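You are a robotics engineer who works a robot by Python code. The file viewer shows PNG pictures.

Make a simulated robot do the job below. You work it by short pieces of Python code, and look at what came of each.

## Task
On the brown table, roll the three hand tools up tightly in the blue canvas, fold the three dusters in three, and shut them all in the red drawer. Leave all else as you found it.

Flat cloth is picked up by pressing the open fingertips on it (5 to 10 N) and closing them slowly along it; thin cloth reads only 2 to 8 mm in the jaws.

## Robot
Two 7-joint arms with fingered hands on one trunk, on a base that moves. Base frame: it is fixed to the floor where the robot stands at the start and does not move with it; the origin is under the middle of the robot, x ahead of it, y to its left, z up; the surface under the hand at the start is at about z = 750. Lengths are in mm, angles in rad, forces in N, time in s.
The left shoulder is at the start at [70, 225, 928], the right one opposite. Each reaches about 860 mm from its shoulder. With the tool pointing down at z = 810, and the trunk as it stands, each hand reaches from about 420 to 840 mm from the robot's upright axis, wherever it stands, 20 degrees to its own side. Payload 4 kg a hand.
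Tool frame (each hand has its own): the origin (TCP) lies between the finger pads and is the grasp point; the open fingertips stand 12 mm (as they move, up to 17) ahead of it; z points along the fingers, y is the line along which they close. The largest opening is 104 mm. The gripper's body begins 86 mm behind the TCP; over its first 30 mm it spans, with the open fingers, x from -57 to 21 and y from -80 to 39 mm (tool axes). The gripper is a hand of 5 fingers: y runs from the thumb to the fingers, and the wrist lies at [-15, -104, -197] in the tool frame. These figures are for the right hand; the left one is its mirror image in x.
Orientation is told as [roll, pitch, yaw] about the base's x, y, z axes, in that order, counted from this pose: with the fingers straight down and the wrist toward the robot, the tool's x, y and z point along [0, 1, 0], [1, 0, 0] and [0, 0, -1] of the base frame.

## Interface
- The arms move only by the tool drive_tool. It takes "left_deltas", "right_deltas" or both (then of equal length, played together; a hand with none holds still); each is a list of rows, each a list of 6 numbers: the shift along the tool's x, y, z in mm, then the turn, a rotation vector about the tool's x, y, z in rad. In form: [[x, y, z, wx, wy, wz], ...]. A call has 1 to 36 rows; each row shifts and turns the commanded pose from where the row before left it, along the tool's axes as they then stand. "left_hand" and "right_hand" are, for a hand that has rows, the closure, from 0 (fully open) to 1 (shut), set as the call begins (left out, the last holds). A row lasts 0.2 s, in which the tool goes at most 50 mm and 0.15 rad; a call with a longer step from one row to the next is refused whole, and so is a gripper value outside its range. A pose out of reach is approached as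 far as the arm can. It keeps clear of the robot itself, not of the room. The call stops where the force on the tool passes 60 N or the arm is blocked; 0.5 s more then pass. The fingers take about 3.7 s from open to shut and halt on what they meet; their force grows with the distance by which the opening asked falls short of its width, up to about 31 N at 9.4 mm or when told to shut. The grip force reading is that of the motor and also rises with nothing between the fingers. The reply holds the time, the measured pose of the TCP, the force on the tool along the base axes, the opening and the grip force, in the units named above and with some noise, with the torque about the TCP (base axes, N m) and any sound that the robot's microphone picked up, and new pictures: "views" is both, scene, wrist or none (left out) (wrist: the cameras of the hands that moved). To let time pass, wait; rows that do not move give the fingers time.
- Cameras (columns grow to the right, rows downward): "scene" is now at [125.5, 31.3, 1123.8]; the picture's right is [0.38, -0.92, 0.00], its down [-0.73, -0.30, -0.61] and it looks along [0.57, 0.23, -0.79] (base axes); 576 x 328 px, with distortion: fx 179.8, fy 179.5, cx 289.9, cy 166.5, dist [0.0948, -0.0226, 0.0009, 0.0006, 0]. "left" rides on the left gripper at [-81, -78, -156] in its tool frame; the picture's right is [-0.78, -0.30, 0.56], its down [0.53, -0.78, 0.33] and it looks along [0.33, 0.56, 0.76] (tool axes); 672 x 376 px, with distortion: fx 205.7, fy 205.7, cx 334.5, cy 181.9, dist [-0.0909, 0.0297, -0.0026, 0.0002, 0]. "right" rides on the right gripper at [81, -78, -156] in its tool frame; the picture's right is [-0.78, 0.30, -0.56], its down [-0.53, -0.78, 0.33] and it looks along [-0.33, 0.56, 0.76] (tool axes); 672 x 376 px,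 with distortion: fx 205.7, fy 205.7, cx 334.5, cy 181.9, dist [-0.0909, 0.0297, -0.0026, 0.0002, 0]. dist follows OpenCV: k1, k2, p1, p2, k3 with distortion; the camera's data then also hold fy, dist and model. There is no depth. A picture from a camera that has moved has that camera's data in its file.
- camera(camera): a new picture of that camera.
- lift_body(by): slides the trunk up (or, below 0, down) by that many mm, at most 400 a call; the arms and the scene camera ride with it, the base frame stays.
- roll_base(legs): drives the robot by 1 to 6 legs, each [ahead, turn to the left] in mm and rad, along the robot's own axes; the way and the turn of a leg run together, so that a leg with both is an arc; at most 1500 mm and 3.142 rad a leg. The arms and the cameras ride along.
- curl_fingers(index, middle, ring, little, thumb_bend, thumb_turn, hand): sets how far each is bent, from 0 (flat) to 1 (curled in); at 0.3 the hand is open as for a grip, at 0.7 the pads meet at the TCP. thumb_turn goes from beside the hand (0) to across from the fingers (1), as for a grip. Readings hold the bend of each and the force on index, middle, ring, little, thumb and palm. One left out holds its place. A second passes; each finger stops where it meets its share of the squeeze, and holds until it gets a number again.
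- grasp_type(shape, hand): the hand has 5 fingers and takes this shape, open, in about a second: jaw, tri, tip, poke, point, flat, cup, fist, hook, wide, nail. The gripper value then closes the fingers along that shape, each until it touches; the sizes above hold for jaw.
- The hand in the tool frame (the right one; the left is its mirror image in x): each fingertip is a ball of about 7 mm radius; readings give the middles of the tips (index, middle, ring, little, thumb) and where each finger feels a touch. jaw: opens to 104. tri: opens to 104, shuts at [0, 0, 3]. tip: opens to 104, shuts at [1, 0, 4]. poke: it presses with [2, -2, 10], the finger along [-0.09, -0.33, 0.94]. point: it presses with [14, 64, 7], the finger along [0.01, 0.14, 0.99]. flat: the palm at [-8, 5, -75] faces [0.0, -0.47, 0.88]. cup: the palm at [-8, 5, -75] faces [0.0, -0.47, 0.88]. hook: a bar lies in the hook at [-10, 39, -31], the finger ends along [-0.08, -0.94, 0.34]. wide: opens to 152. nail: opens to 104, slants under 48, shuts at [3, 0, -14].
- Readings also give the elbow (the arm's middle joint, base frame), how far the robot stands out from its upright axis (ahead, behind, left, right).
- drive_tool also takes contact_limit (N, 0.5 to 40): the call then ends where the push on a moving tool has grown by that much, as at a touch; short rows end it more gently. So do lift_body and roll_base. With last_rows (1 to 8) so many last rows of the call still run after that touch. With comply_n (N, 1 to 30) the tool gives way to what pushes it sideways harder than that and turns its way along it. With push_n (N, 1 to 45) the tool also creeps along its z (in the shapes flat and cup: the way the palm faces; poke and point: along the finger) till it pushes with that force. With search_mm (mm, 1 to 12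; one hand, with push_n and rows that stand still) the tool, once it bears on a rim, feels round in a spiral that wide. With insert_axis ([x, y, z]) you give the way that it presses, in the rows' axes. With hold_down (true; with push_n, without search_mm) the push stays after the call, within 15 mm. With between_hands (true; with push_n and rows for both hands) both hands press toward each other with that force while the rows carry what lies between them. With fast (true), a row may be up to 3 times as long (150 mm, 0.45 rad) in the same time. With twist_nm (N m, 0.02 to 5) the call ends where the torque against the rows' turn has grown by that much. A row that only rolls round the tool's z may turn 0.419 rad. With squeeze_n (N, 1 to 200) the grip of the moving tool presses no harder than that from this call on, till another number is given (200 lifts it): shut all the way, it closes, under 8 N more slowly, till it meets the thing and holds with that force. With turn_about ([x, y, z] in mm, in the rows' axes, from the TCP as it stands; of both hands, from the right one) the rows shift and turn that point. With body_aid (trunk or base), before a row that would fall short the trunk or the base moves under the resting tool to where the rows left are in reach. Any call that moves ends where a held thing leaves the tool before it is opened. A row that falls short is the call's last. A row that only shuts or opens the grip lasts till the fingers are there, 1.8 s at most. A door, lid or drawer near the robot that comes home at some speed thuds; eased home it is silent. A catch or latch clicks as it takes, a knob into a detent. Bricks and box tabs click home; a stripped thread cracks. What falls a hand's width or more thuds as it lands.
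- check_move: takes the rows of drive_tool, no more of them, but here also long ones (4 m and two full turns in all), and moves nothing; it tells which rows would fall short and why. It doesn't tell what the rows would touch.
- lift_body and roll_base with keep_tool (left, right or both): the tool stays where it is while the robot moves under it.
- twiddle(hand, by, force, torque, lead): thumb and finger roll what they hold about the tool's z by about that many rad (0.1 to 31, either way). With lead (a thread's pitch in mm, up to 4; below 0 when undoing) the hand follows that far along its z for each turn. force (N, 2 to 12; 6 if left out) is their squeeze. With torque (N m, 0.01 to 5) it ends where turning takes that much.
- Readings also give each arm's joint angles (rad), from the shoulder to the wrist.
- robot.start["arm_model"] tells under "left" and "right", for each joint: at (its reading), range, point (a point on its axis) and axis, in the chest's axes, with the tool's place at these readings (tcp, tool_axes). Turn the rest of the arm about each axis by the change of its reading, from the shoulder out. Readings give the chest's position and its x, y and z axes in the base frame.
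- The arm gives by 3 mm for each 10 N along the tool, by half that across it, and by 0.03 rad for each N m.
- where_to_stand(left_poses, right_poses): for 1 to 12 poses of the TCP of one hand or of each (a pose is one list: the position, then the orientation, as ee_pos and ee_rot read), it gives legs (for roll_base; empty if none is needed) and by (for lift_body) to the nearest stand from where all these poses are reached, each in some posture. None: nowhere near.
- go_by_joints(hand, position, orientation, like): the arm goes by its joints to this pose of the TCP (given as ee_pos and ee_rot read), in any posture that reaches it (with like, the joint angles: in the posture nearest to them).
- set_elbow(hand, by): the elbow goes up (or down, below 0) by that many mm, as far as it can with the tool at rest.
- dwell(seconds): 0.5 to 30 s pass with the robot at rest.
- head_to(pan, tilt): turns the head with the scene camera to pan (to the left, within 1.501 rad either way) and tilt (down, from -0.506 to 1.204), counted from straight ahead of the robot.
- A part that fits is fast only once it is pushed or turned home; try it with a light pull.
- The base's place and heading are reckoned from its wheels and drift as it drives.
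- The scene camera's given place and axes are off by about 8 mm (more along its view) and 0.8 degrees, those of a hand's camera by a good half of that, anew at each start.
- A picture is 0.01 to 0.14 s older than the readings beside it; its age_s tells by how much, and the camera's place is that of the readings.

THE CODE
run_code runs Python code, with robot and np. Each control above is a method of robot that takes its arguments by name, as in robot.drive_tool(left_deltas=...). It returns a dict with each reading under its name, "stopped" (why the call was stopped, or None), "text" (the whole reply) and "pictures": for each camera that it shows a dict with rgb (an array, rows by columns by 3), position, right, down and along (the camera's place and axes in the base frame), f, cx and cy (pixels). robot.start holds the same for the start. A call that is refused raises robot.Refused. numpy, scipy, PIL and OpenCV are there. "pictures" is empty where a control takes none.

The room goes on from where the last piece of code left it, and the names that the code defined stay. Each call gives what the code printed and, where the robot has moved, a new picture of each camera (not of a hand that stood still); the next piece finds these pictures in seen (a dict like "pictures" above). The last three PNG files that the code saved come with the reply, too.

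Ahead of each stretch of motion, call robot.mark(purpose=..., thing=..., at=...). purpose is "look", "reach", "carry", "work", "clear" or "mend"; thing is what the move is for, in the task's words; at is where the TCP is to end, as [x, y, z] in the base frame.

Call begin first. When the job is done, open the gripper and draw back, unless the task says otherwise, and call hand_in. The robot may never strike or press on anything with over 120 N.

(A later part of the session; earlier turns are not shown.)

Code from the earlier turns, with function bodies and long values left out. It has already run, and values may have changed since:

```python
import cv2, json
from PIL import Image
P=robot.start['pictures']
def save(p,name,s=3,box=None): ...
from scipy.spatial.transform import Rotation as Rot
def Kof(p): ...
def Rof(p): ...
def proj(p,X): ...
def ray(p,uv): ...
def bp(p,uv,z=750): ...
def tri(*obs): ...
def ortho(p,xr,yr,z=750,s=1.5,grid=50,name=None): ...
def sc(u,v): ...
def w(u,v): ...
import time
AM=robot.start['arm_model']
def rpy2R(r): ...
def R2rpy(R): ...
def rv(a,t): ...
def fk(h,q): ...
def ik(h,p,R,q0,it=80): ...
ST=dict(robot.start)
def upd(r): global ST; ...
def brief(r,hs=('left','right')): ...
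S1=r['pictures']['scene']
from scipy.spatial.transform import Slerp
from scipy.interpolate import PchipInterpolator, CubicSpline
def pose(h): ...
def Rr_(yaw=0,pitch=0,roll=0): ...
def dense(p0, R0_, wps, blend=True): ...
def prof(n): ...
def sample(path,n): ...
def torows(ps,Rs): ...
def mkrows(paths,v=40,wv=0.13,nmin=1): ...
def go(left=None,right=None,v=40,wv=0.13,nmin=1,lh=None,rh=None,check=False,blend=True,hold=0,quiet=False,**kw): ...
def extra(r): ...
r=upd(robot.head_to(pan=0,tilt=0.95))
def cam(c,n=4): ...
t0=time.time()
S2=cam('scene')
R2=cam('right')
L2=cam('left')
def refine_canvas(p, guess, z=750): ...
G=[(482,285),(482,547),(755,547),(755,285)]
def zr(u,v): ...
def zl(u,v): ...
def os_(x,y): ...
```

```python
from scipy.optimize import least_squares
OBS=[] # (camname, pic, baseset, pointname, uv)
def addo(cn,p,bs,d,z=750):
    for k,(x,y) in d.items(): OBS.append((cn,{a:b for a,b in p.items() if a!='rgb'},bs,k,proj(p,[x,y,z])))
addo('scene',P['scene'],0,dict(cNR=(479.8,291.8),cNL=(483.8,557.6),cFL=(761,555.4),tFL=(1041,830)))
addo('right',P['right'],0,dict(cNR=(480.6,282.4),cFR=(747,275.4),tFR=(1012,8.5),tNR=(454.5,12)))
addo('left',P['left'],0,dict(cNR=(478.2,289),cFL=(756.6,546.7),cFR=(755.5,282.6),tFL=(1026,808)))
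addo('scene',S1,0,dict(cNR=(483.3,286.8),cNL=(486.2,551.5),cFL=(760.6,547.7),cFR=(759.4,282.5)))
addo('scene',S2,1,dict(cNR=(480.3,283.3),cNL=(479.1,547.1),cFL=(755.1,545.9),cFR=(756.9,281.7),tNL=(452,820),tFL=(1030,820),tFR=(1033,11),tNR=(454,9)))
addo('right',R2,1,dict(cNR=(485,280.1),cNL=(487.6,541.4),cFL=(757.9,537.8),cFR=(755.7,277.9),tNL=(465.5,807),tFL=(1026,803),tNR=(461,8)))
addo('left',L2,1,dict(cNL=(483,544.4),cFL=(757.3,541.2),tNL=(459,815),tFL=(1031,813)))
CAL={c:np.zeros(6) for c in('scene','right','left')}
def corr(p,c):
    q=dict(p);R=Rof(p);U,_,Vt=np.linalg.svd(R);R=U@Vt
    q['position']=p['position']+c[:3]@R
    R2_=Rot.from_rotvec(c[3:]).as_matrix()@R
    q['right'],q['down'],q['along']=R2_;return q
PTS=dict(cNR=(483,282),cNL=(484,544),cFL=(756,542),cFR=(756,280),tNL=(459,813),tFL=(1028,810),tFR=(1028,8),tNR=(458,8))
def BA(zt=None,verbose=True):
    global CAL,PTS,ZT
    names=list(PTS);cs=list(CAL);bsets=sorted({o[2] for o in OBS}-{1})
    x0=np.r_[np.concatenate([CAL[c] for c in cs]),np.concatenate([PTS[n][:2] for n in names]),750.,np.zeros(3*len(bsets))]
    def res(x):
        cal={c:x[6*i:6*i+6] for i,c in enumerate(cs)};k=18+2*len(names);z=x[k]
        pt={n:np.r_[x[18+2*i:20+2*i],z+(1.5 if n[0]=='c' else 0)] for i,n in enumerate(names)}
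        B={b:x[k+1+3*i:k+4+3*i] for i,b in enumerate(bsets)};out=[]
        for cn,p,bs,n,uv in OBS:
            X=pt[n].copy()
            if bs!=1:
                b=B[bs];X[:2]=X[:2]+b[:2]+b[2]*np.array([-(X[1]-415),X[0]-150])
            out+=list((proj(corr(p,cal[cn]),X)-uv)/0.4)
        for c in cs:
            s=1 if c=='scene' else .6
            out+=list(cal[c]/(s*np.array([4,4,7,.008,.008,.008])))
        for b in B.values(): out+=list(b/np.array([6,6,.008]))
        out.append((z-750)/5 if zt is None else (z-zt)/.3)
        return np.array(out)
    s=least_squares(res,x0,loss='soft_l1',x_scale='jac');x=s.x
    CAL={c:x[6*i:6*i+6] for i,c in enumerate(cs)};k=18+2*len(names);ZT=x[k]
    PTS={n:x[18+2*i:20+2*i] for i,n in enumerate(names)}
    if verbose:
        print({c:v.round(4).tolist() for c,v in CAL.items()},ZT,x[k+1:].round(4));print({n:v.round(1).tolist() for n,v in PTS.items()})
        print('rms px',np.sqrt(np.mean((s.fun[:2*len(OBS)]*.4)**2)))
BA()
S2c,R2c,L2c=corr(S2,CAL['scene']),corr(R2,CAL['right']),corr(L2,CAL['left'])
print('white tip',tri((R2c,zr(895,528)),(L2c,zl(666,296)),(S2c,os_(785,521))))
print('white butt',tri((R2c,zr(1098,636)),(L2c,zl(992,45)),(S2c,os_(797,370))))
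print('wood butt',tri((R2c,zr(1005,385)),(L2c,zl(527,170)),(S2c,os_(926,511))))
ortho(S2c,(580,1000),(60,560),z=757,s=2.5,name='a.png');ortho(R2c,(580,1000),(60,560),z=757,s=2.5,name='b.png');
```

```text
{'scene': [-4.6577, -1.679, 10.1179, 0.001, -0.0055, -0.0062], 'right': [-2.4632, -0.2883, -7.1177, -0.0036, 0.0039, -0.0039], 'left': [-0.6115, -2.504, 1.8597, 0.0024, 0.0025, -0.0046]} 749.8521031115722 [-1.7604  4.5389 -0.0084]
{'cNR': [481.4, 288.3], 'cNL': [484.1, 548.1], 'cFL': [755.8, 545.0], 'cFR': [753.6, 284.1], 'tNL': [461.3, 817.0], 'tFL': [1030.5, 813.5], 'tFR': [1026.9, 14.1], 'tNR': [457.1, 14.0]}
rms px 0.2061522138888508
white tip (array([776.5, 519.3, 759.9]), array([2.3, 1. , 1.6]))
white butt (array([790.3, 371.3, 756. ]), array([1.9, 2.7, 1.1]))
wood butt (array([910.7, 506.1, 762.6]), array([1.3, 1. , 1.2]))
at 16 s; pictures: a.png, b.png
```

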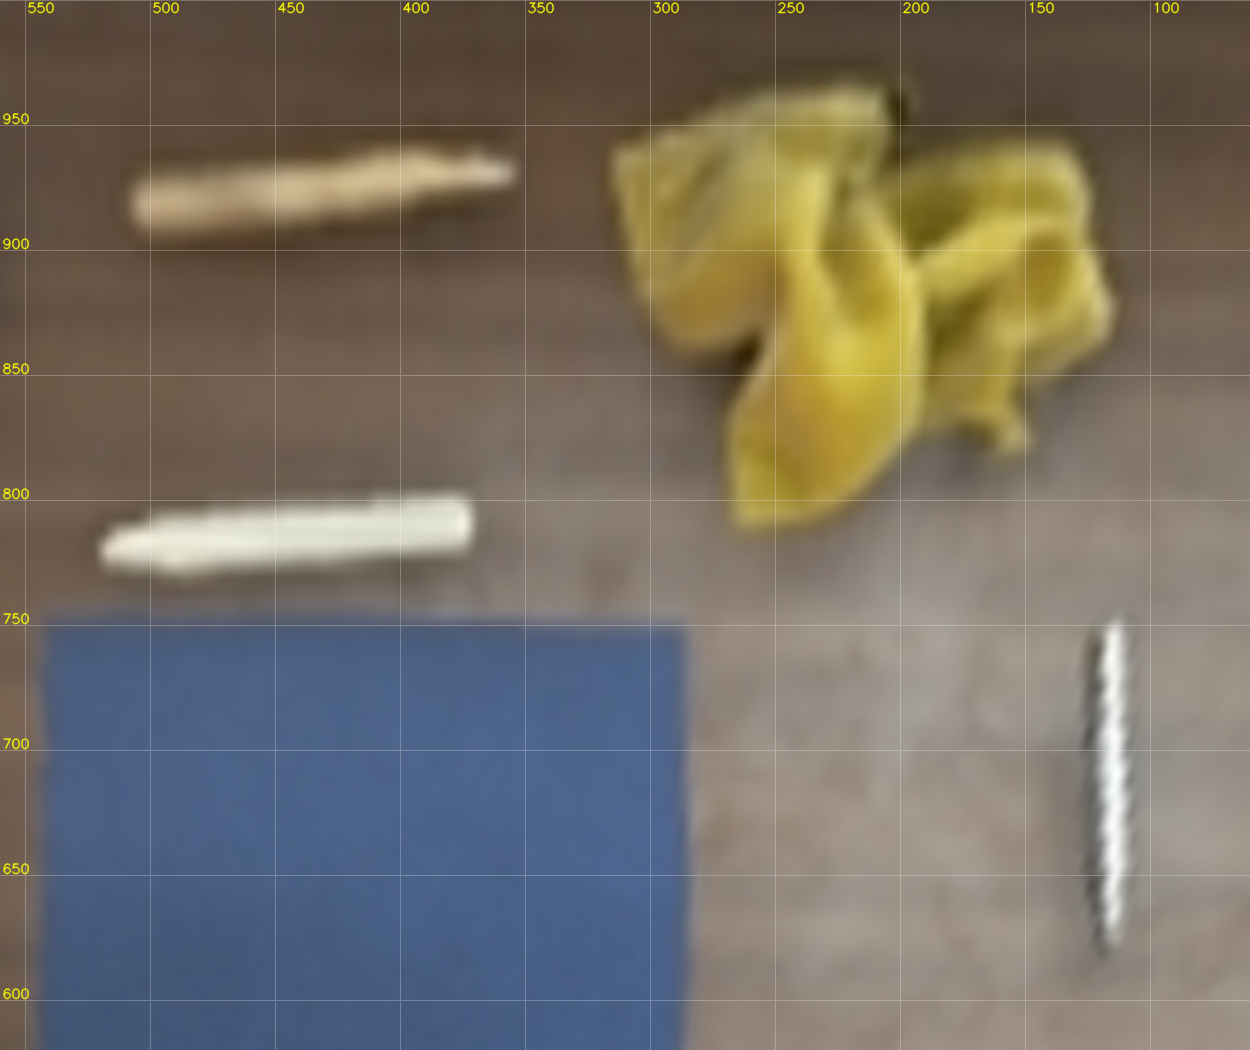

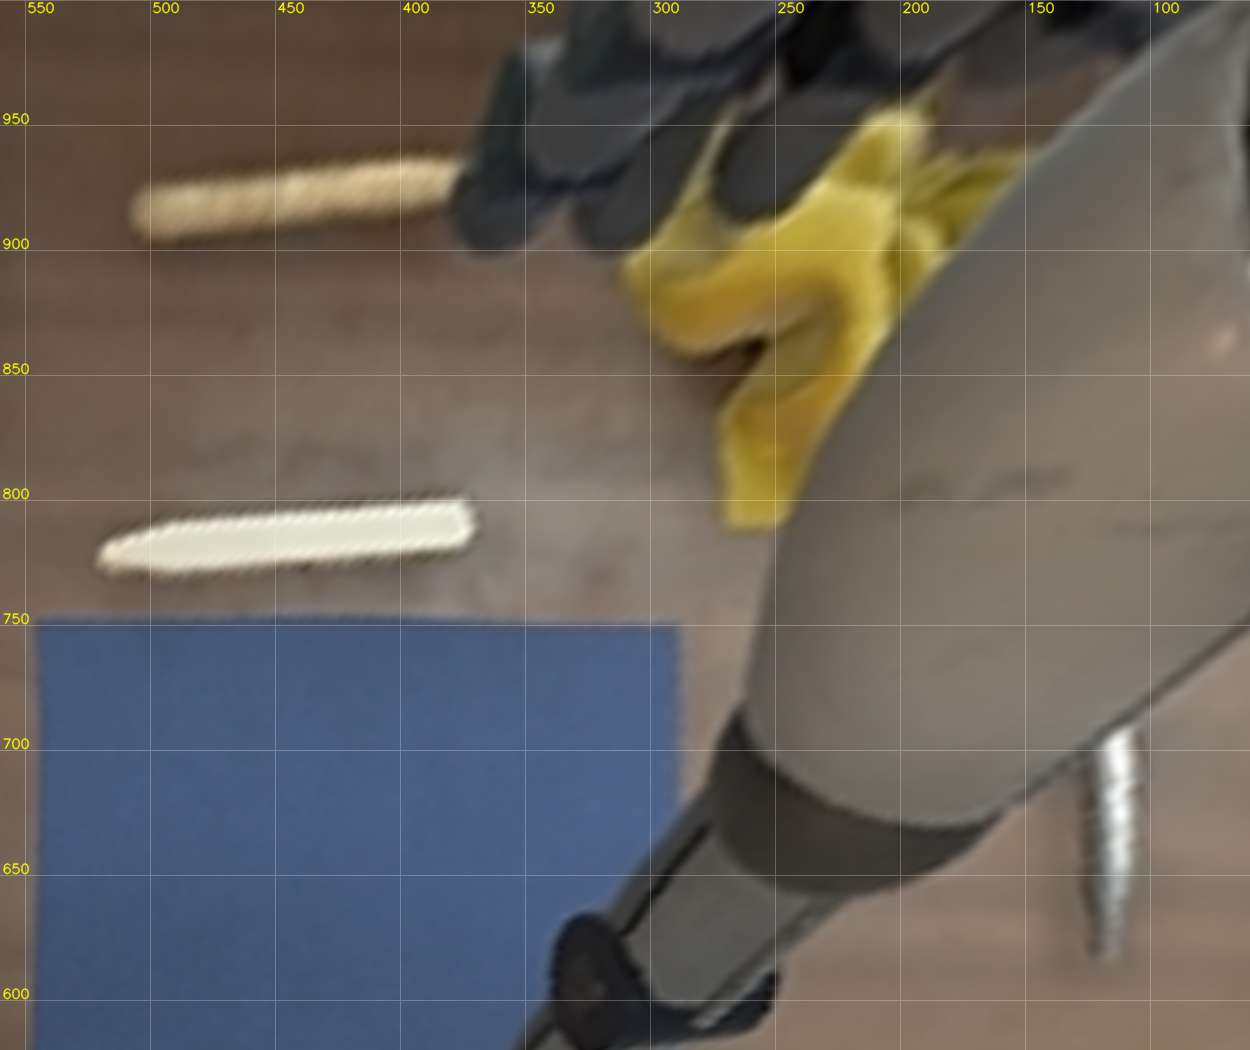

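```python
_cam=cam
def cam(c,n=3): return corr(_cam(c,n),CAL[c])
def cpic(c): return corr(seen[c],CAL[c])
robot.mark(purpose='reach',thing='hand tools (wooden and steel)',at=[921,445,815])
r=upd(robot.roll_base(legs=[[55,0]])); print(r['robot x, y, heading'])
Lw=[((760,620,960),Rr_(0.0)),((921,445,815),Rr_(0.113))]
Rw=[((660,260,960),Rr_(0.8)),((690,118,815),Rr_(1.556))]
go(left=Lw+[((921,445,762),None)],right=Rw+[((690,118,762),None)],check=True);
```

```text
[205.8, 418.0, 0.017]
23 rows: right hand would fall short: row 13, 14, 15, 16, 17, 18, 19, 20 (row 13: joint 7 at its end (1 is at the shoulder); short by 12.0 mm and 0.052 rad; another posture of the arm reaches the last pose; with body_aid the robot looks for a place from which the rows are in reach)
left fingertips at the last pose, as now bent (base frame): [[980.0, 445.0, 758.0], [979.0, 462.0, 757.0], [978.0, 479.0, 761.0], [973.0, 494.0, 780.0], [863.0, 438.0, 759.0]]
right fingertips at the last pose, as now bent (base frame): [[685.0, 176.0, 758.0], [702.0, 177.0, 757.0], [719.0, 176.0, 761.0], [734.0, 174.0, 780.0], [689.0, 59.0, 759.0]]
at 17 s; pictures: scene, right, left
```

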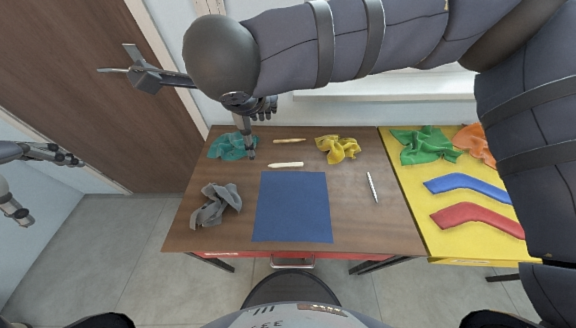

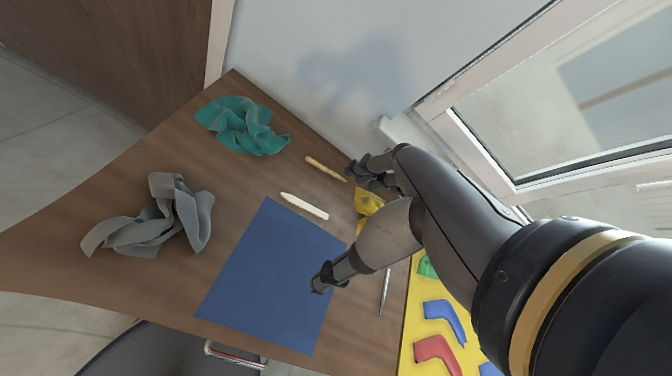

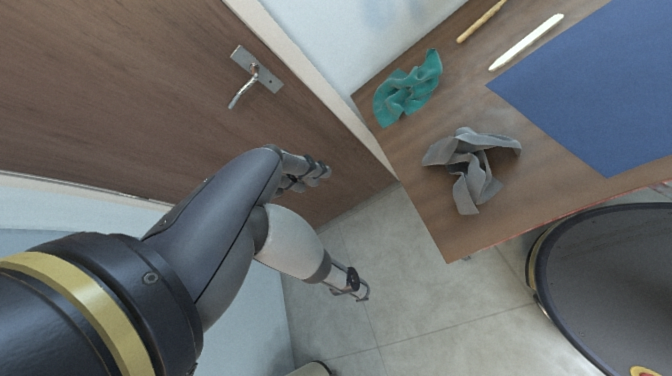

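```python
def chest():
    return np.array(ST['chest position'],float),np.array(ST['chest axes'],float).T
def tochest(p,R,c=None):
    cp,cR=chest() if c is None else c
    return cR.T@(np.array(p,float)-cp),cR.T@R
def sols(h,p,R,n=40,c=None,seed=0):
    rng=np.random.default_rng(seed);rg=np.array(AM[h]['range']);pc,Rc=tochest(p,R,c);out=[]
    for i in range(n):
        q,ok=ik(h,pc,Rc,rng.uniform(rg[:,0],rg[:,1]))
        if ok: out.append(q)
    return out
def elbow(h,q):
    cp,cR=chest();return cp+cR@fk(h,q)[2][3]
def natural(h,p,R,swivel=0.8,flip=False,c=None):
    # posture with the elbow out by about that angle
    pc,Rc=tochest(p,R,c);sg=1 if h=='left' else -1
    best=None
    for q5 in(-2,-1,0,1,2):
      for q7 in (-1.5,0,1.5):
        q0=np.array([0.3,swivel,-0.4*sg*0,1.5,q5,0.8 if flip else -0.8,q7])
        q,ok=ik(h,pc,Rc,q0)
        if ok and (q[5]>0)==flip:
            rg=np.array(AM[h]['range']);m=np.minimum(q-rg[:,0],rg[:,1]-q)[[4,5,6]].min()-abs(q[1]-swivel)
            if best is None or m>best[0]:best=(m,q)
    return None if best is None else best[1]
for h,sg in(('right',-1),('left',1)):
  for (p,R,nm) in [((690,418+sg*300,762),Rr_(-sg*1.556),'side90'),((560,418,762),Rr_(0),'mid'),((560,418,762),Rr_(0,0.7),'mid back'),((560,418,762),Rr_(0,-0.6),'mid fwd'),((921,445,762),Rr_(0.1),'far'),((500,418+sg*110,762),Rr_(0),'near')]:
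    for fl in(False,True):
        q=natural(h,p,R,flip=fl)
        print(h,nm,fl,None if q is None else (q.round(2),elbow(h,q).round()))
```

```text
right side90 False (array([ 0.53,  0.9 , -0.66,  1.42,  1.65, -1.31, -1.39]), array([ 403.,  -56., 1000.]))
right side90 True (array([ 0.84,  1.03, -1.2 ,  1.42, -1.21,  1.08,  1.7 ]), array([ 425.,  -79., 1061.]))
right mid False (array([ 0.33,  0.31, -1.22,  2.11, -0.2 , -1.71,  1.22]), array([389., 111., 878.]))
right mid True (array([ 1.18,  0.26, -2.03,  2.11, -2.78,  1.64, -1.06]), array([ 573.,  129., 1046.]))
right mid back False (array([ 0.73,  0.31, -1.21,  1.76,  0.85, -1.75,  1.26]), array([498., 114., 945.]))
right mid back True (array([ 0.76,  0.32, -1.24,  1.76, -2.27,  1.73, -1.86]), array([503., 112., 951.]))
right mid fwd False (array([-0.61, -0.1 , -0.64,  1.98, -1.48, -0.6 ,  1.17]), array([104., 235., 900.]))
right mid fwd True (array([-0.37,  0.15, -0.9 ,  1.98,  1.82,  0.96, -1.89]), array([172., 158., 867.]))
right far False (array([ 1.08, -0.11, -1.19,  0.56,  0.52, -0.85,  0.75]), array([ 568.,  251., 1031.]))
right far True (array([ 1.09, -0.11, -1.21,  0.56, -2.6 ,  0.84, -2.39]), array([ 569.,  250., 1033.]))
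right near False (array([-0.11,  0.6 , -0.94,  2.41, -0.32, -1.53,  1.06]), array([261.,  20., 896.]))
right near True (array([-0.06,  0.63, -1.  ,  2.41,  2.83,  1.55, -2.03]), array([275.,  13., 901.]))
left side90 False (array([ 0.57,  0.86, -0.7 ,  1.39,  1.64, -1.33, -1.4 ]), array([402., 887., 998.]))
left side90 True (array([ 0.89,  0.99, -1.24,  1.39, -1.21,  1.09,  1.69]), array([ 423.,  911., 1060.]))
left mid False (array([ 0.33,  0.3 , -1.23,  2.09, -0.2 , -1.7 ,  1.2 ]), array([380., 723., 877.]))
left mid True (array([ 1.18,  0.24, -2.04,  2.09, -2.77,  1.62, -1.07]), array([ 567.,  709., 1048.]))
left mid back False (array([ 0.74,  0.28, -1.23,  1.74,  0.85, -1.74,  1.25]), array([492., 720., 946.]))
left mid back True (array([ 0.77,  0.29, -1.25,  1.74, -2.27,  1.73, -1.88]), array([497., 722., 951.]))
left mid fwd False (array([-0.61, -0.11, -0.64,  1.97, -1.47, -0.57,  1.14]), array([ 97., 591., 901.]))
left mid fwd True (array([-0.33,  0.17, -0.94,  1.97,  1.85,  0.98, -1.89]), array([174., 680., 864.]))
left far False (array([ 1.07, -0.03, -1.21,  0.66,  0.45, -0.95,  0.95]), array([ 563.,  618., 1026.]))
left far True (array([ 1.08, -0.03, -1.24,  0.67, -2.67,  0.95, -2.17]), array([ 564.,  619., 1028.]))
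left near False (array([-0.1 ,  0.58, -0.94,  2.4 , -0.31, -1.52,  1.03]), array([252., 811., 894.]))
left near True (array([-0.1 ,  0.58, -0.94,  2.4 ,  2.83,  1.52, -2.11]), array([252., 811., 894.]))
at 17 s; pictures: none, as the robot has not moved
```

```python
q0=np.array(ST['right_joint angles']);tp=(680,110,900);tR=Rr_(1.35)
q1=natural('right',tp,tR);print(q1.round(2))
cp,cR=chest()
for t in np.linspace(0,1,9):
    p,R,pts,_=fk('right',q0+(q1-q0)*t);print((cp+cR@p).round(),(cp+cR@pts[5]).round(),(cp+cR@pts[3]).round())
```

```text
[ 0.57  1.11 -0.52  1.74  1.73 -1.35 -0.97]
[ 635.  507. 1072.] [ 531.  491. 1269.] [ 592.  186. 1278.]
[ 545.  556. 1078.] [ 578.  451. 1272.] [ 601.  145. 1227.]
[ 524.  585. 1182.] [ 624.  401. 1261.] [ 596.  103. 1177.]
[ 616.  553. 1294.] [ 663.  342. 1238.] [ 578.   63. 1131.]
[ 772.  453. 1315.] [ 692.  276. 1205.] [ 549.   24. 1092.]
[ 891.  321. 1219.] [ 706.  206. 1170.] [ 511.  -11. 1063.]
[ 905.  207. 1064.] [ 705.  135. 1136.] [ 468.  -44. 1048.]
[816. 139. 939.] [ 693.   67. 1111.] [ 423.  -73. 1045.]
[680. 110. 900.] [ 672.    5. 1097.] [ 381.  -97. 1056.]
at 17 s; pictures: none, as the robot has not moved
```

```python
def bpx(p,uv,x):
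    d=ray(p,uv)[0];return p['position']+d*(x-p['position'][0])/d[0]
a=bpx(R2c,zr(1375,218),1040);print(a,bp(R2c,zr(1330,200),a[2]))
res=[]
for tp,yaw in [((680,110,900),1.35),((620,120,900),0.6),((600,120,920),0.0),((600,120,920),-0.4),((560,100,920),0.3)]:
    for q1 in sols('right',tp,Rr_(yaw),n=60):
        if q1[5]>0: continue
        ps=np.array([cp+cR@fk('right',q0+(q1-q0)*t)[0] for t in np.linspace(0,1,15)])
        d=ps[-1]-ps[0];d/=np.linalg.norm(d)
        dev=np.linalg.norm(np.cross(ps-ps[0],d),axis=1).max()
        res.append((dev,tp,yaw,q1.round(2).tolist(),ps[:,0].max().round(),ps[:,2].min().round(),elbow('right',q1).round().tolist()))
res.sort(key=lambda x:x[0])
for x in res[:14]:print(x)
```

```text
[1040.          387.23603943  956.82680385] [[1016.95525564  423.07464737  956.82680385]]
(np.float64(56.03895362853833), (620, 120, 900), 0.6, [-0.52, 2.29, -0.19, 2.25, -0.42, -0.11, 2.23], np.float64(681.0), np.float64(900.0), [404.0, -56.0, 1355.0])
(np.float64(93.01771930562292), (620, 120, 900), 0.6, [-0.56, 2.43, -0.24, 2.25, -1.04, -0.22, 2.93], np.float64(716.0), np.float64(898.0), [429.0, -24.0, 1377.0])
(np.float64(94.14793718756115), (620, 120, 900), 0.6, [-0.57, 2.44, -0.25, 2.25, -1.06, -0.23, 2.96], np.float64(717.0), np.float64(898.0), [431.0, -21.0, 1379.0])
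(np.float64(94.88738578176543), (620, 120, 900), 0.6, [-0.57, 2.45, -0.25, 2.25, -1.07, -0.24, 2.97], np.float64(718.0), np.float64(897.0), [432.0, -19.0, 1380.0])
(np.float64(94.89755320935649), (620, 120, 900), 0.6, [-0.57, 2.45, -0.25, 2.25, -1.07, -0.24, 2.97], np.float64(718.0), np.float64(897.0), [432.0, -19.0, 1380.0])
(np.float64(122.81446752593189), (620, 120, 900), 0.6, [-0.45, 2.05, -0.11, 2.25, 1.05, -0.23, 0.65], np.float64(705.0), np.float64(900.0), [365.0, -100.0, 1305.0])
(np.float64(140.3693807697218), (680, 110, 900), 1.35, [-0.81, 2.54, -0.09, 1.74, -2.69, -0.71, -2.21], np.float64(804.0), np.float64(894.0), [490.0, 6.0, 1349.0])
(np.float64(140.39445582463188), (680, 110, 900), 1.35, [-0.81, 2.54, -0.09, 1.74, -2.69, -0.71, -2.21], np.float64(804.0), np.float64(894.0), [490.0, 6.0, 1349.0])
(np.float64(144.6307758934477), (680, 110, 900), 1.35, [-0.81, 2.5, -0.06, 1.74, -2.75, -0.69, -2.16], np.float64(808.0), np.float64(900.0), [486.0, -2.0, 1346.0])
(np.float64(149.61877917797668), (680, 110, 900), 1.35, [-0.81, 2.47, -0.03, 1.74, -2.83, -0.68, -2.1], np.float64(813.0), np.float64(900.0), [480.0, -11.0, 1341.0])
(np.float64(164.98750105761755), (620, 120, 900), 0.6, [0.87, 1.56, -1.17, 2.25, 1.26, -0.71, 0.19], np.float64(759.0), np.float64(900.0), [304.0, -137.0, 1170.0])
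(np.float64(179.0796614523383), (620, 120, 900), 0.6, [2.23, 1.55, -2.54, 2.25, 1.26, -0.69, 0.2], np.float64(764.0), np.float64(900.0), [306.0, -137.0, 1175.0])
(np.float64(179.1901320919973), (620, 120, 900), 0.6, [2.23, 1.55, -2.54, 2.25, 1.26, -0.69, 0.2], np.float64(764.0), np.float64(900.0), [306.0, -137.0, 1175.0])
(np.float64(212.9338890274297), (620, 120, 900), 0.6, [-0.16, 1.49, -0.1, 2.25, 1.25, -0.78, 0.16], np.float64(777.0), np.float64(900.0), [298.0, -136.0, 1148.0])
at 17 s; pictures: none, as the robot has not moved
```

```python
tp=(645,118,890);tR=Rr_(0.9)
q1=natural('right',tp,tR,swivel=1.3);print(q1.round(2))
try:
    r=upd(robot.go_by_joints(hand='right',position=list(tp),orientation=[0,0,0.9],like=list(map(float,q1))));brief(r);extra(r);print(r['right_joint angles'],r['right_elbow'])
    Lw=[((760,620,960),Rr_(0.0)),((921,445,815),Rr_(0.113))]
    Rw=[((690,118,815),Rr_(1.556))]
    c=go(left=Lw,right=Rw,check=True)
    if 'fall short' not in c['text']:
        r=go(left=Lw,right=Rw,lh=0.5,rh=0.5,v=48);print(r['left_joint angles'],r['left_elbow'],r['right_joint angles'],r['left_fingertips'])
except robot.Refused as e: print(e)
```

```text
[ 0.21  1.31 -0.36  2.05  1.52 -0.97 -0.41]
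t=22.3 stop=None
  left p=[510.7, 854.6, 1050.1] rot=[0.0, 0.0, 0.016] F=[1.0, 0.6, 0.4] w=103.8 g=0.0 ff=[0.1, 0.0, 0.0, 0.0, 0.0, 0.1]
  right p=[645.1, 117.8, 890.1] rot=[0.004, -0.004, 0.897] F=[-1.9, -1.4, -0.1] w=103.8 g=0.0 ff=[0.0, 0.1, 0.1, 0.0, 0.0, 0.0]
[0.215, 1.326, -0.365, 2.053, 1.536, -0.948, -0.407] [320.0, -125.0, 1097.0]
18 rows: every row is in reach
left fingertips at the last pose, as now bent (base frame): [[979.0, 445.0, 812.0], [978.0, 462.0, 811.0], [977.0, 479.0, 815.0], [972.0, 494.0, 834.0], [862.0, 438.0, 813.0]]
right fingertips at the last pose, as now bent (base frame): [[685.0, 176.0, 812.0], [702.0, 177.0, 811.0], [719.0, 177.0, 815.0], [734.0, 175.0, 834.0], [689.0, 59.0, 814.0]]
t=25.8 stop=None
  left p=[920.6, 444.1, 814.8] rot=[0.005, 0.0, 0.108] F=[1.7, 0.8, -0.6] w=51.1 g=0.1 ff=[0.1, 0.0, 0.1, 0.0, 0.1, 0.0]
  right p=[689.6, 118.0, 814.7] rot=[0.0, 0.004, 1.559] F=[-1.1, -0.2, 0.1] w=52.4 g=0.1 ff=[0.0, 0.1, 0.0, 0.1, 0.1, 0.1]
   >> left joints allow a turn about the tool's z of: [1.047, -0.524]
   >> right joints allow a turn about the tool's z of: [2.618, -2.094]
[1.096, 0.019, -1.136, 0.838, 0.435, -1.121, 0.942] [569.0, 635.0, 1035.0] [0.539, 0.932, -0.571, 1.531, 1.644, -1.414, -1.286] [[-6.4, 32.4, 4.3], [11.0, 33.1, 4.7], [27.1, 33.9, -0.5], [42.1, 35.1, -12.4], [0.5, -34.1, 3.4]]
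at 26 s; pictures: scene, right, left
```

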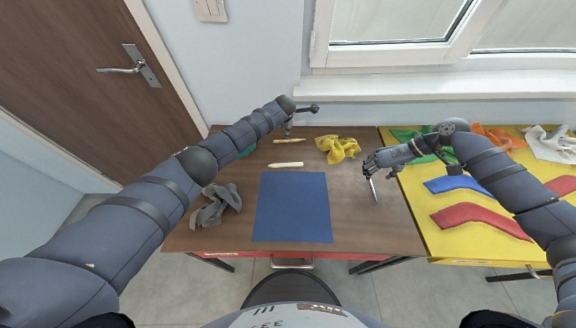

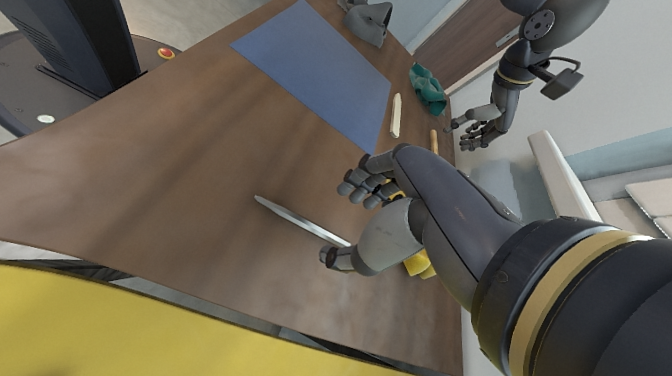

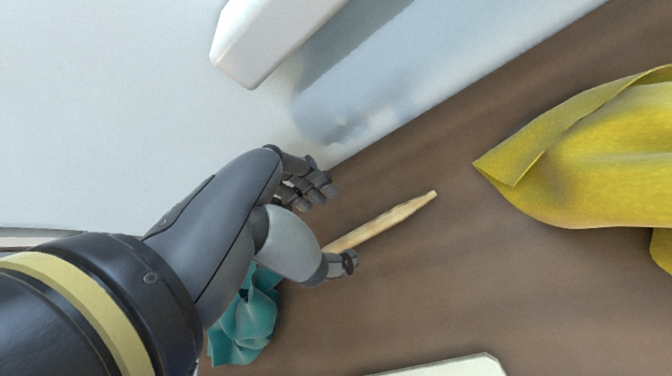

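```python
def tips(h):
    p,R=pose(h);return p+np.array(ST[h+'_fingertips'])@R.T
def mark_tips(im,h,xr,yr,s):
    for t in tips(h): cv2.circle(im,(int((yr[1]-t[1])*s),int((xr[1]-t[0])*s)),int(7*s),(255,0,0),1,cv2.LINE_AA)
    return im
L3=cam('left');R3=cam('right')
a=mark_tips(ortho(L3,(850,1000),(320,540),z=759,s=4,grid=20),'left',(850,1000),(320,540),4)
b=mark_tips(ortho(R3,(600,770),(50,190),z=758,s=4,grid=20),'right',(600,770),(50,190),4)
Image.fromarray(a).save('a.png');Image.fromarray(b).save('b.png')
def overlay(p,hs=('left','right'),s=2.5,pts=()):
    im=cv2.resize(p['rgb'],None,fx=s,fy=s,interpolation=cv2.INTER_CUBIC)
    for h in hs:
        for t in tips(h):
            uv=proj(p,t)
            if np.isfinite(uv).all():
                rr=7/((t-p['position'])@p['along'])*p['f']*s
                cv2.circle(im,tuple(int(x) for x in (uv+.5)*s),max(1,int(rr)),(255,0,0),1,cv2.LINE_AA)
    for t in pts:
        uv=proj(p,t)
        if np.isfinite(uv).all(): cv2.drawMarker(im,tuple(int(x) for x in (uv+.5)*s),(0,255,0),cv2.MARKER_CROSS,14,1)
    return im
Image.fromarray(np.vstack([overlay(L3,s=5)[600:1500,1200:2400],overlay(R3,s=5)[650:1450,1150:2350]])).save('c.png')
```

```text
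at 26 s; pictures: a.png, b.png, c.png
```

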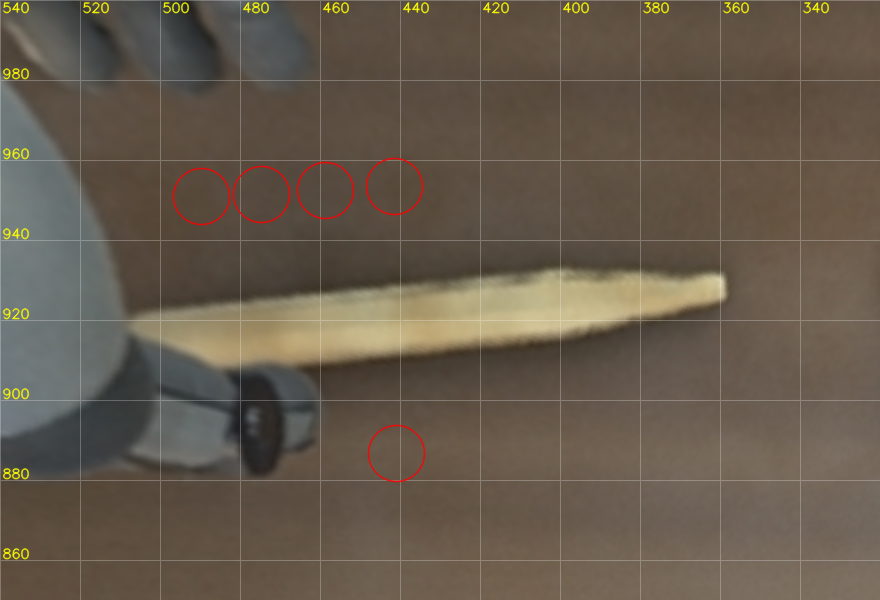

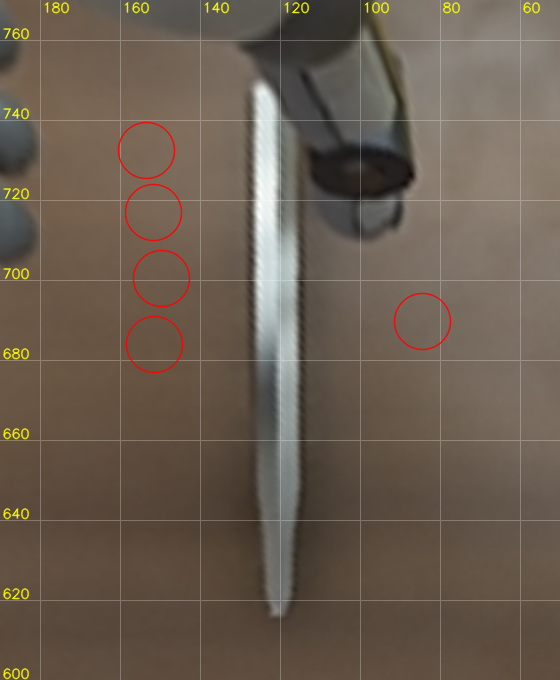

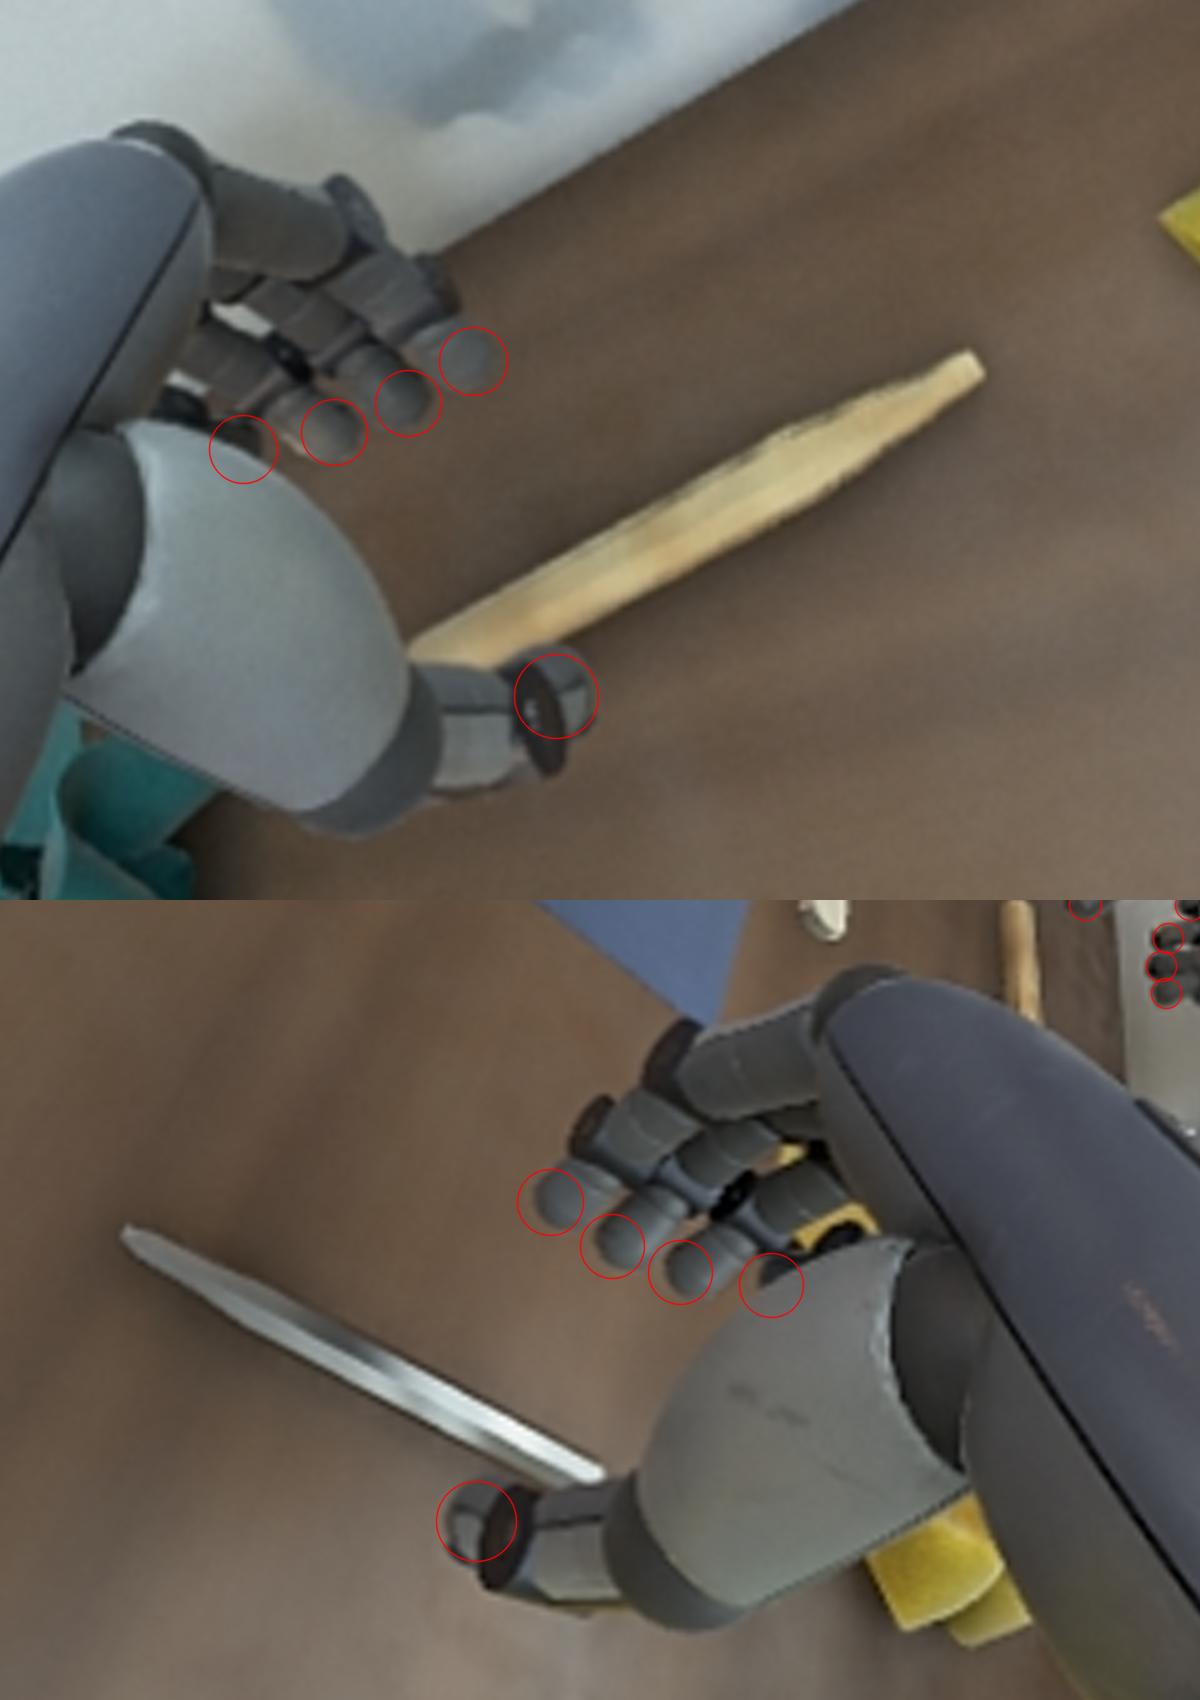

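```python
robot.mark(purpose='reach',thing='hand tools (wooden and steel)',at=[920,444,762])
r=go(left=[((920,444,768),Rr_(0.113))],right=[((690,121,768),Rr_(1.556))],lh=0.62,rh=0.62,v=25)
r=go(left=[((920,444,757),None)],right=[((690,121,757),None)],v=2,contact_limit=5)
print(tips('left').round(1),tips('right').round(1))
```

```text
t=26.6 stop=None
  left p=[919.7, 444.3, 768.0] rot=[-0.003, 0.002, 0.117] F=[1.1, -0.3, -0.2] w=38.1 g=0.1 ff=[0.0, 0.1, 0.0, 0.1, 0.0, 0.1]
  right p=[690.3, 120.7, 767.7] rot=[0.002, 0.004, 1.559] F=[-0.9, -0.7, -0.6] w=39.7 g=0.1 ff=[0.0, 0.0, 0.0, 0.0, 0.1, 0.0]
   >> left joints allow a turn about the tool's z of: [0.873, -0.349]
   >> right joints allow a turn about the tool's z of: [3.491, -2.094]
t=28.4 stop=stopped in row 7 (right hand): the force on the tool changed by as much as was asked; the commanded pose now lies on the row's line, as far along as the tool got
  left p=[920.8, 444.2, 762.2] rot=[-0.003, -0.002, 0.117] F=[0.9, 0.1, 2.7] w=38.8 g=0.0 ff=[1.2, 1.3, 0.0, 0.0, 0.0, 0.0]
  right p=[689.6, 121.8, 761.8] rot=[-0.002, -0.002, 1.555] F=[-0.4, -1.6, 1.7] w=38.8 g=0.1 ff=[1.1, 0.1, 0.0, 0.0, 0.0, 0.0]
   >> left_touch: [[-9.9, 28.0, 11.5], [8.6, 25.6, 12.0], -, -, -]
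   >> right_touch: [[10.0, 27.9, 12.1], -, -, -, -]
   >> left joints allow a turn about the tool's z of: [0.698, -0.349]
   >> right joints allow a turn about the tool's z of: [3.491, -2.094]
   >> stopped in row 7 (right hand): the force on the tool changed by as much as was asked; the commanded pose now lies on the row's line, as far along as the tool got
[[947.4 440.7 758.4]
 [947.3 458.6 758.4]
 [944.7 474.5 761.6]
 [943.8 489.4 774. ]
 [892.8 441.  759.1]] [[684.4 148.8 757.7]
 [700.9 148.4 757.7]
 [717.7 148.2 760.9]
 [732.5 150.2 774.4]
 [689.1  93.9 758.8]]
at 28 s; pictures: scene, right, left
```

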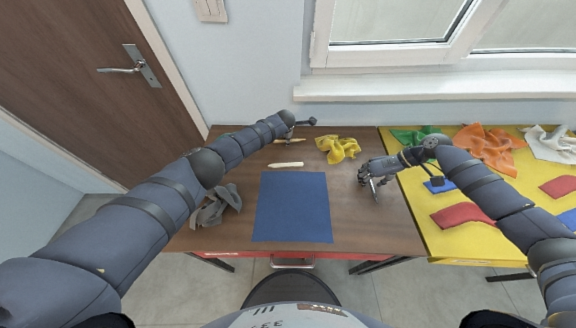

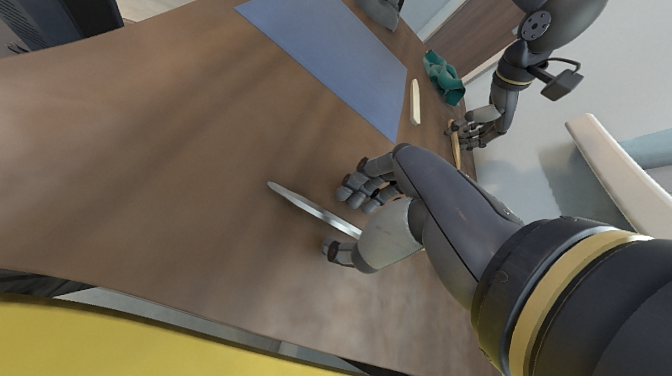

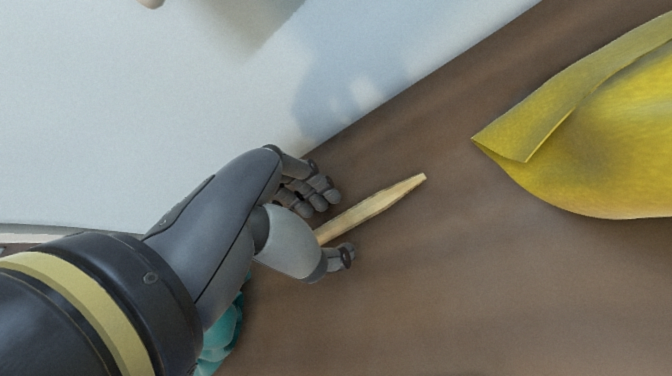

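```python
def grip(lh=None,rh=None,n=1,quiet=False,**kw):
    a={}
    if lh is not None: a.update(left_deltas=[[0.]*6]*n,left_hand=lh)
    if rh is not None: a.update(right_deltas=[[0.]*6]*n,right_hand=rh)
    r=upd(robot.drive_tool(**a,**kw))
    if not quiet: brief(r,[h for h in('left','right') if h+'_deltas' in a]);extra(r)
    return r
def extra(r):
    for ln in r['text'].split('\n'):
        k=ln.split(':')[0]
        if k not in robot.start and 'joints allow' not in k and not k.startswith('stopped'): print('   >>',ln)
r=grip(1,1,squeeze_n=14)
robot.mark(purpose='carry',thing='hand tools (wooden and steel)',at=[598,421,765])
if r['left_gripper_width']>7 and r['right_gripper_width']>6:
    r=go(left=[((918,444,800),None)],right=[((690,121,800),None)],v=15)
```

```text
t=30.6 stop=None
  left p=[919.8, 443.3, 762.5] rot=[-0.005, 0.0, 0.115] F=[1.5, -1.6, 1.7] w=7.8 g=14.1 ff=[11.3, 2.4, 2.4, 0.1, 13.9, 0.0]
  right p=[689.4, 120.9, 762.2] rot=[-0.003, 0.0, 1.557] F=[-1.7, -0.5, 3.3] w=3.4 g=13.5 ff=[8.4, 3.7, 2.4, 0.1, 14.4, 0.0]
   >> left_mean force: [1.63, -0.33, 2.82]
   >> left_touch: [[-6.9, 6.9, 6.4], [10.7, 3.1, 3.0], [27.5, 3.1, 2.0], -, [0.1, -9.4, 3.3]]
   >> right_mean force: [-1.03, -0.86, 2.86]
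   >> right_touch: [[6.2, 3.6, 4.8], [-10.4, 2.9, 3.5], [-26.5, 1.0, 3.1], -, [0.3, -8.5, 3.6]]
at 31 s; pictures: scene, right, left
```

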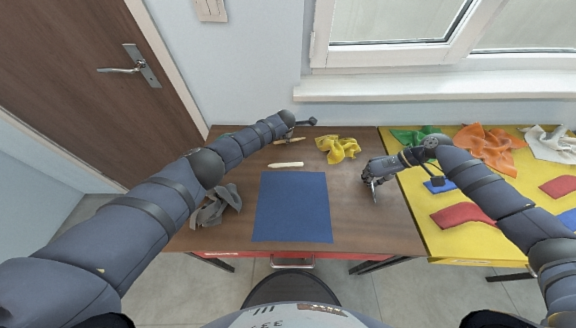

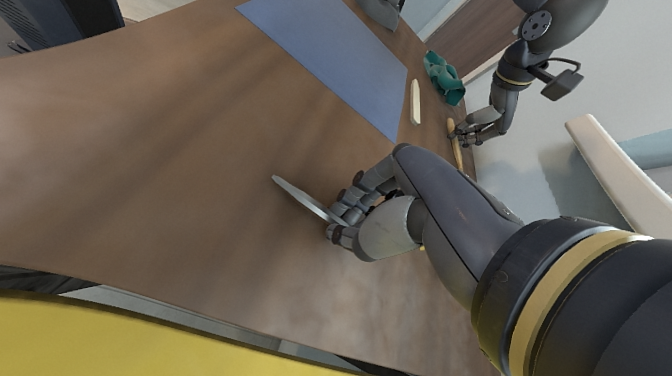

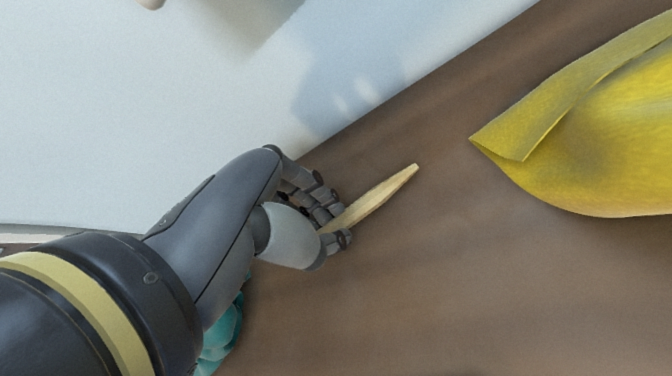

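```python
r=go(left=[((918,444,785),None),((880,440,812),None)],right=[((690,121,785),None),((680,135,812),None)],v=15)
L4=cam('left');R4=cam('right')
def toolcam(p,h):
    P_,R=pose(h);q=dict(p);q['position']=R.T@(p['position']-P_)
    for k in('right','down','along'):q[k]=R.T@p[k]
    return q
zl_=pose('left')[0][2]-4;zr_=pose('right')[0][2]-5
a=mark_tips(ortho(L4,(820,950),(320,540),z=zl_,s=4,grid=20),'left',(820,950),(320,540),4)
b=mark_tips(ortho(R4,(580,770),(60,200),z=zr_,s=4,grid=20),'right',(580,770),(60,200),4)
Image.fromarray(a).save('a.png');Image.fromarray(b).save('b.png')
```

```text
t=32.0 stop=stopped in row 6 (right hand): the held thing left the tool; the commanded pose is now the measured one
  left p=[894.9, 442.5, 806.8] rot=[-0.003, -0.002, 0.117] F=[1.2, -0.4, 0.2] w=7.4 g=13.8 ff=[8.9, 3.0, 1.9, 0.1, 14.1, 0.1]
  right p=[684.9, 129.6, 803.7] rot=[-0.004, 0.0, 1.555] F=[1.3, -0.4, -0.8] w=0.0 g=2.2 ff=[0.0, 0.0, 0.0, 0.1, 0.0, 0.0]
   >> left_touch: [[-6.1, 7.0, 4.4], [11.5, 5.3, 3.1], [26.9, 2.4, 1.7], -, [-0.3, -9.0, 3.0]]
at 35 s; pictures: scene, right, left, a.png, b.png
```

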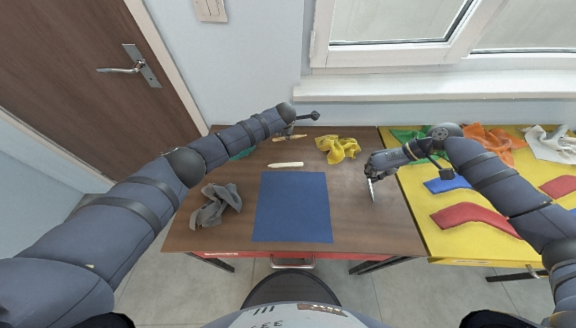

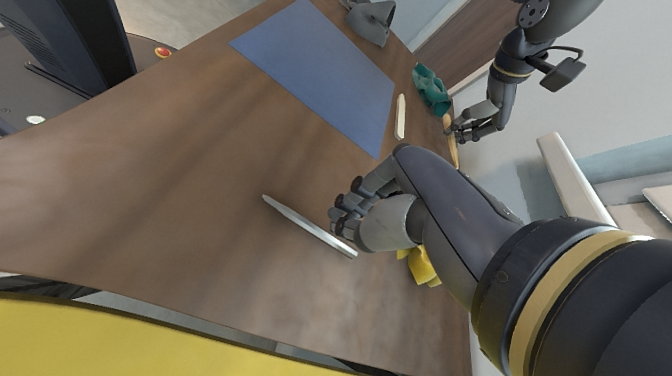

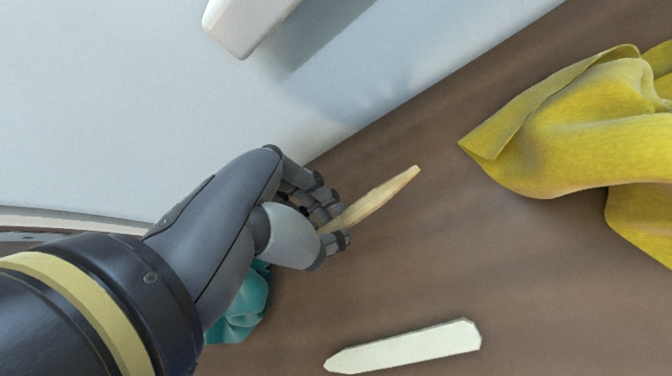

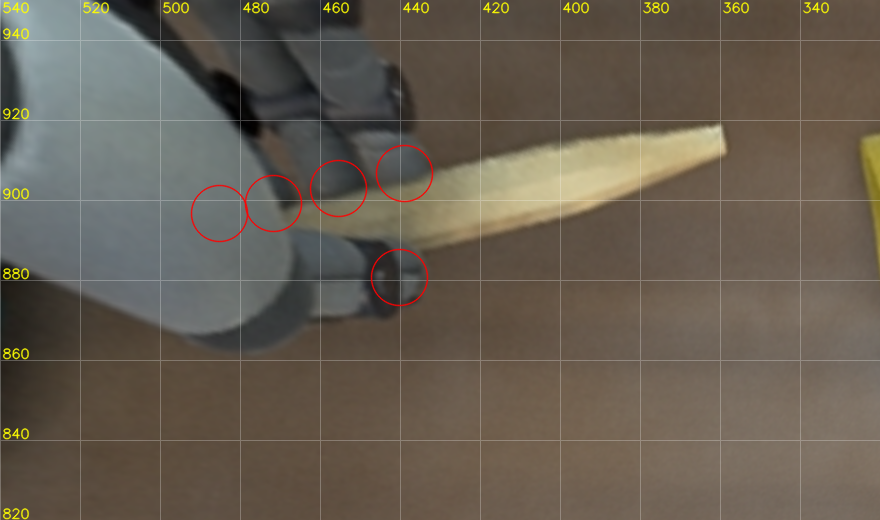

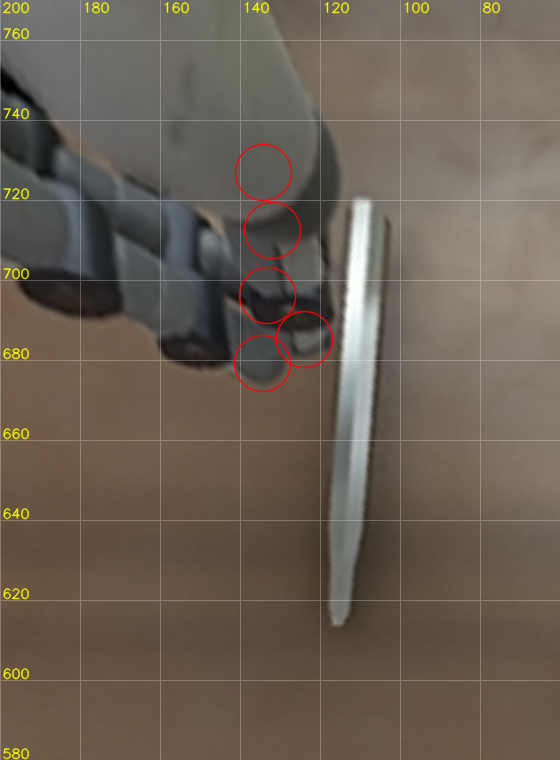

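```python
robot.mark(purpose='carry',thing='wooden hand tool',at=[588,425,764])
r=go(left=[((780,436,830),Rr_(0.03)),((620,426,815),Rr_(-0.12)),((588,425,772),Rr_(-0.12))],v=40)
r=go(left=[((588,425,761),None)],v=2.5,contact_limit=5)
robot.mark(purpose='mend',thing='steel hand tool',at=[690,121,760])
r=upd(robot.grasp_type(shape='nail',hand='right'));print(r['right_fingertips'],r['right_gripper_width'])
R4=cam('right');L4=cam('left')
b=mark_tips(ortho(R4,(600,770),(60,200),z=756,s=4,grid=20),'right',(600,770),(60,200),4);Image.fromarray(b).save('b.png')
a=mark_tips(ortho(L4,(460,700),(260,560),z=759,s=4,grid=20),'left',(460,700),(260,560),4);Image.fromarray(a).save('a.png')
```

```text
t=37.9 stop=None
  left p=[587.5, 424.7, 771.9] rot=[0.0, 0.004, -0.122] F=[0.6, 0.4, 1.3] w=6.8 g=13.9 ff=[8.8, 3.0, 2.5, 0.0, 14.1, 0.0]
   >> left_touch: [[-6.2, 5.7, 4.3], [10.7, 4.8, 3.0], [26.7, 3.0, 2.8], -, [0.4, -8.4, 3.0]]
t=39.8 stop=None
  left p=[589.5, 424.7, 763.4] rot=[0.002, 0.0, -0.122] F=[2.0, -0.4, 4.5] w=5.0 g=14.0 ff=[9.3, 3.9, 4.8, 0.0, 14.8, 0.0]
   >> left_touch: [[-7.4, 6.7, 5.4], [9.9, 4.8, 3.5], [26.2, 3.6, 2.6], -, [0.5, -8.5, 3.9]]
[[0.5, 55.5, 2.9], [-9.0, -6.4, -44.2], [-24.7, -8.1, -53.2], [-34.8, -9.7, -57.9], [1.1, -56.0, 3.4]] 93.0
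at 44 s; pictures: scene, right, left, b.png, a.png
```

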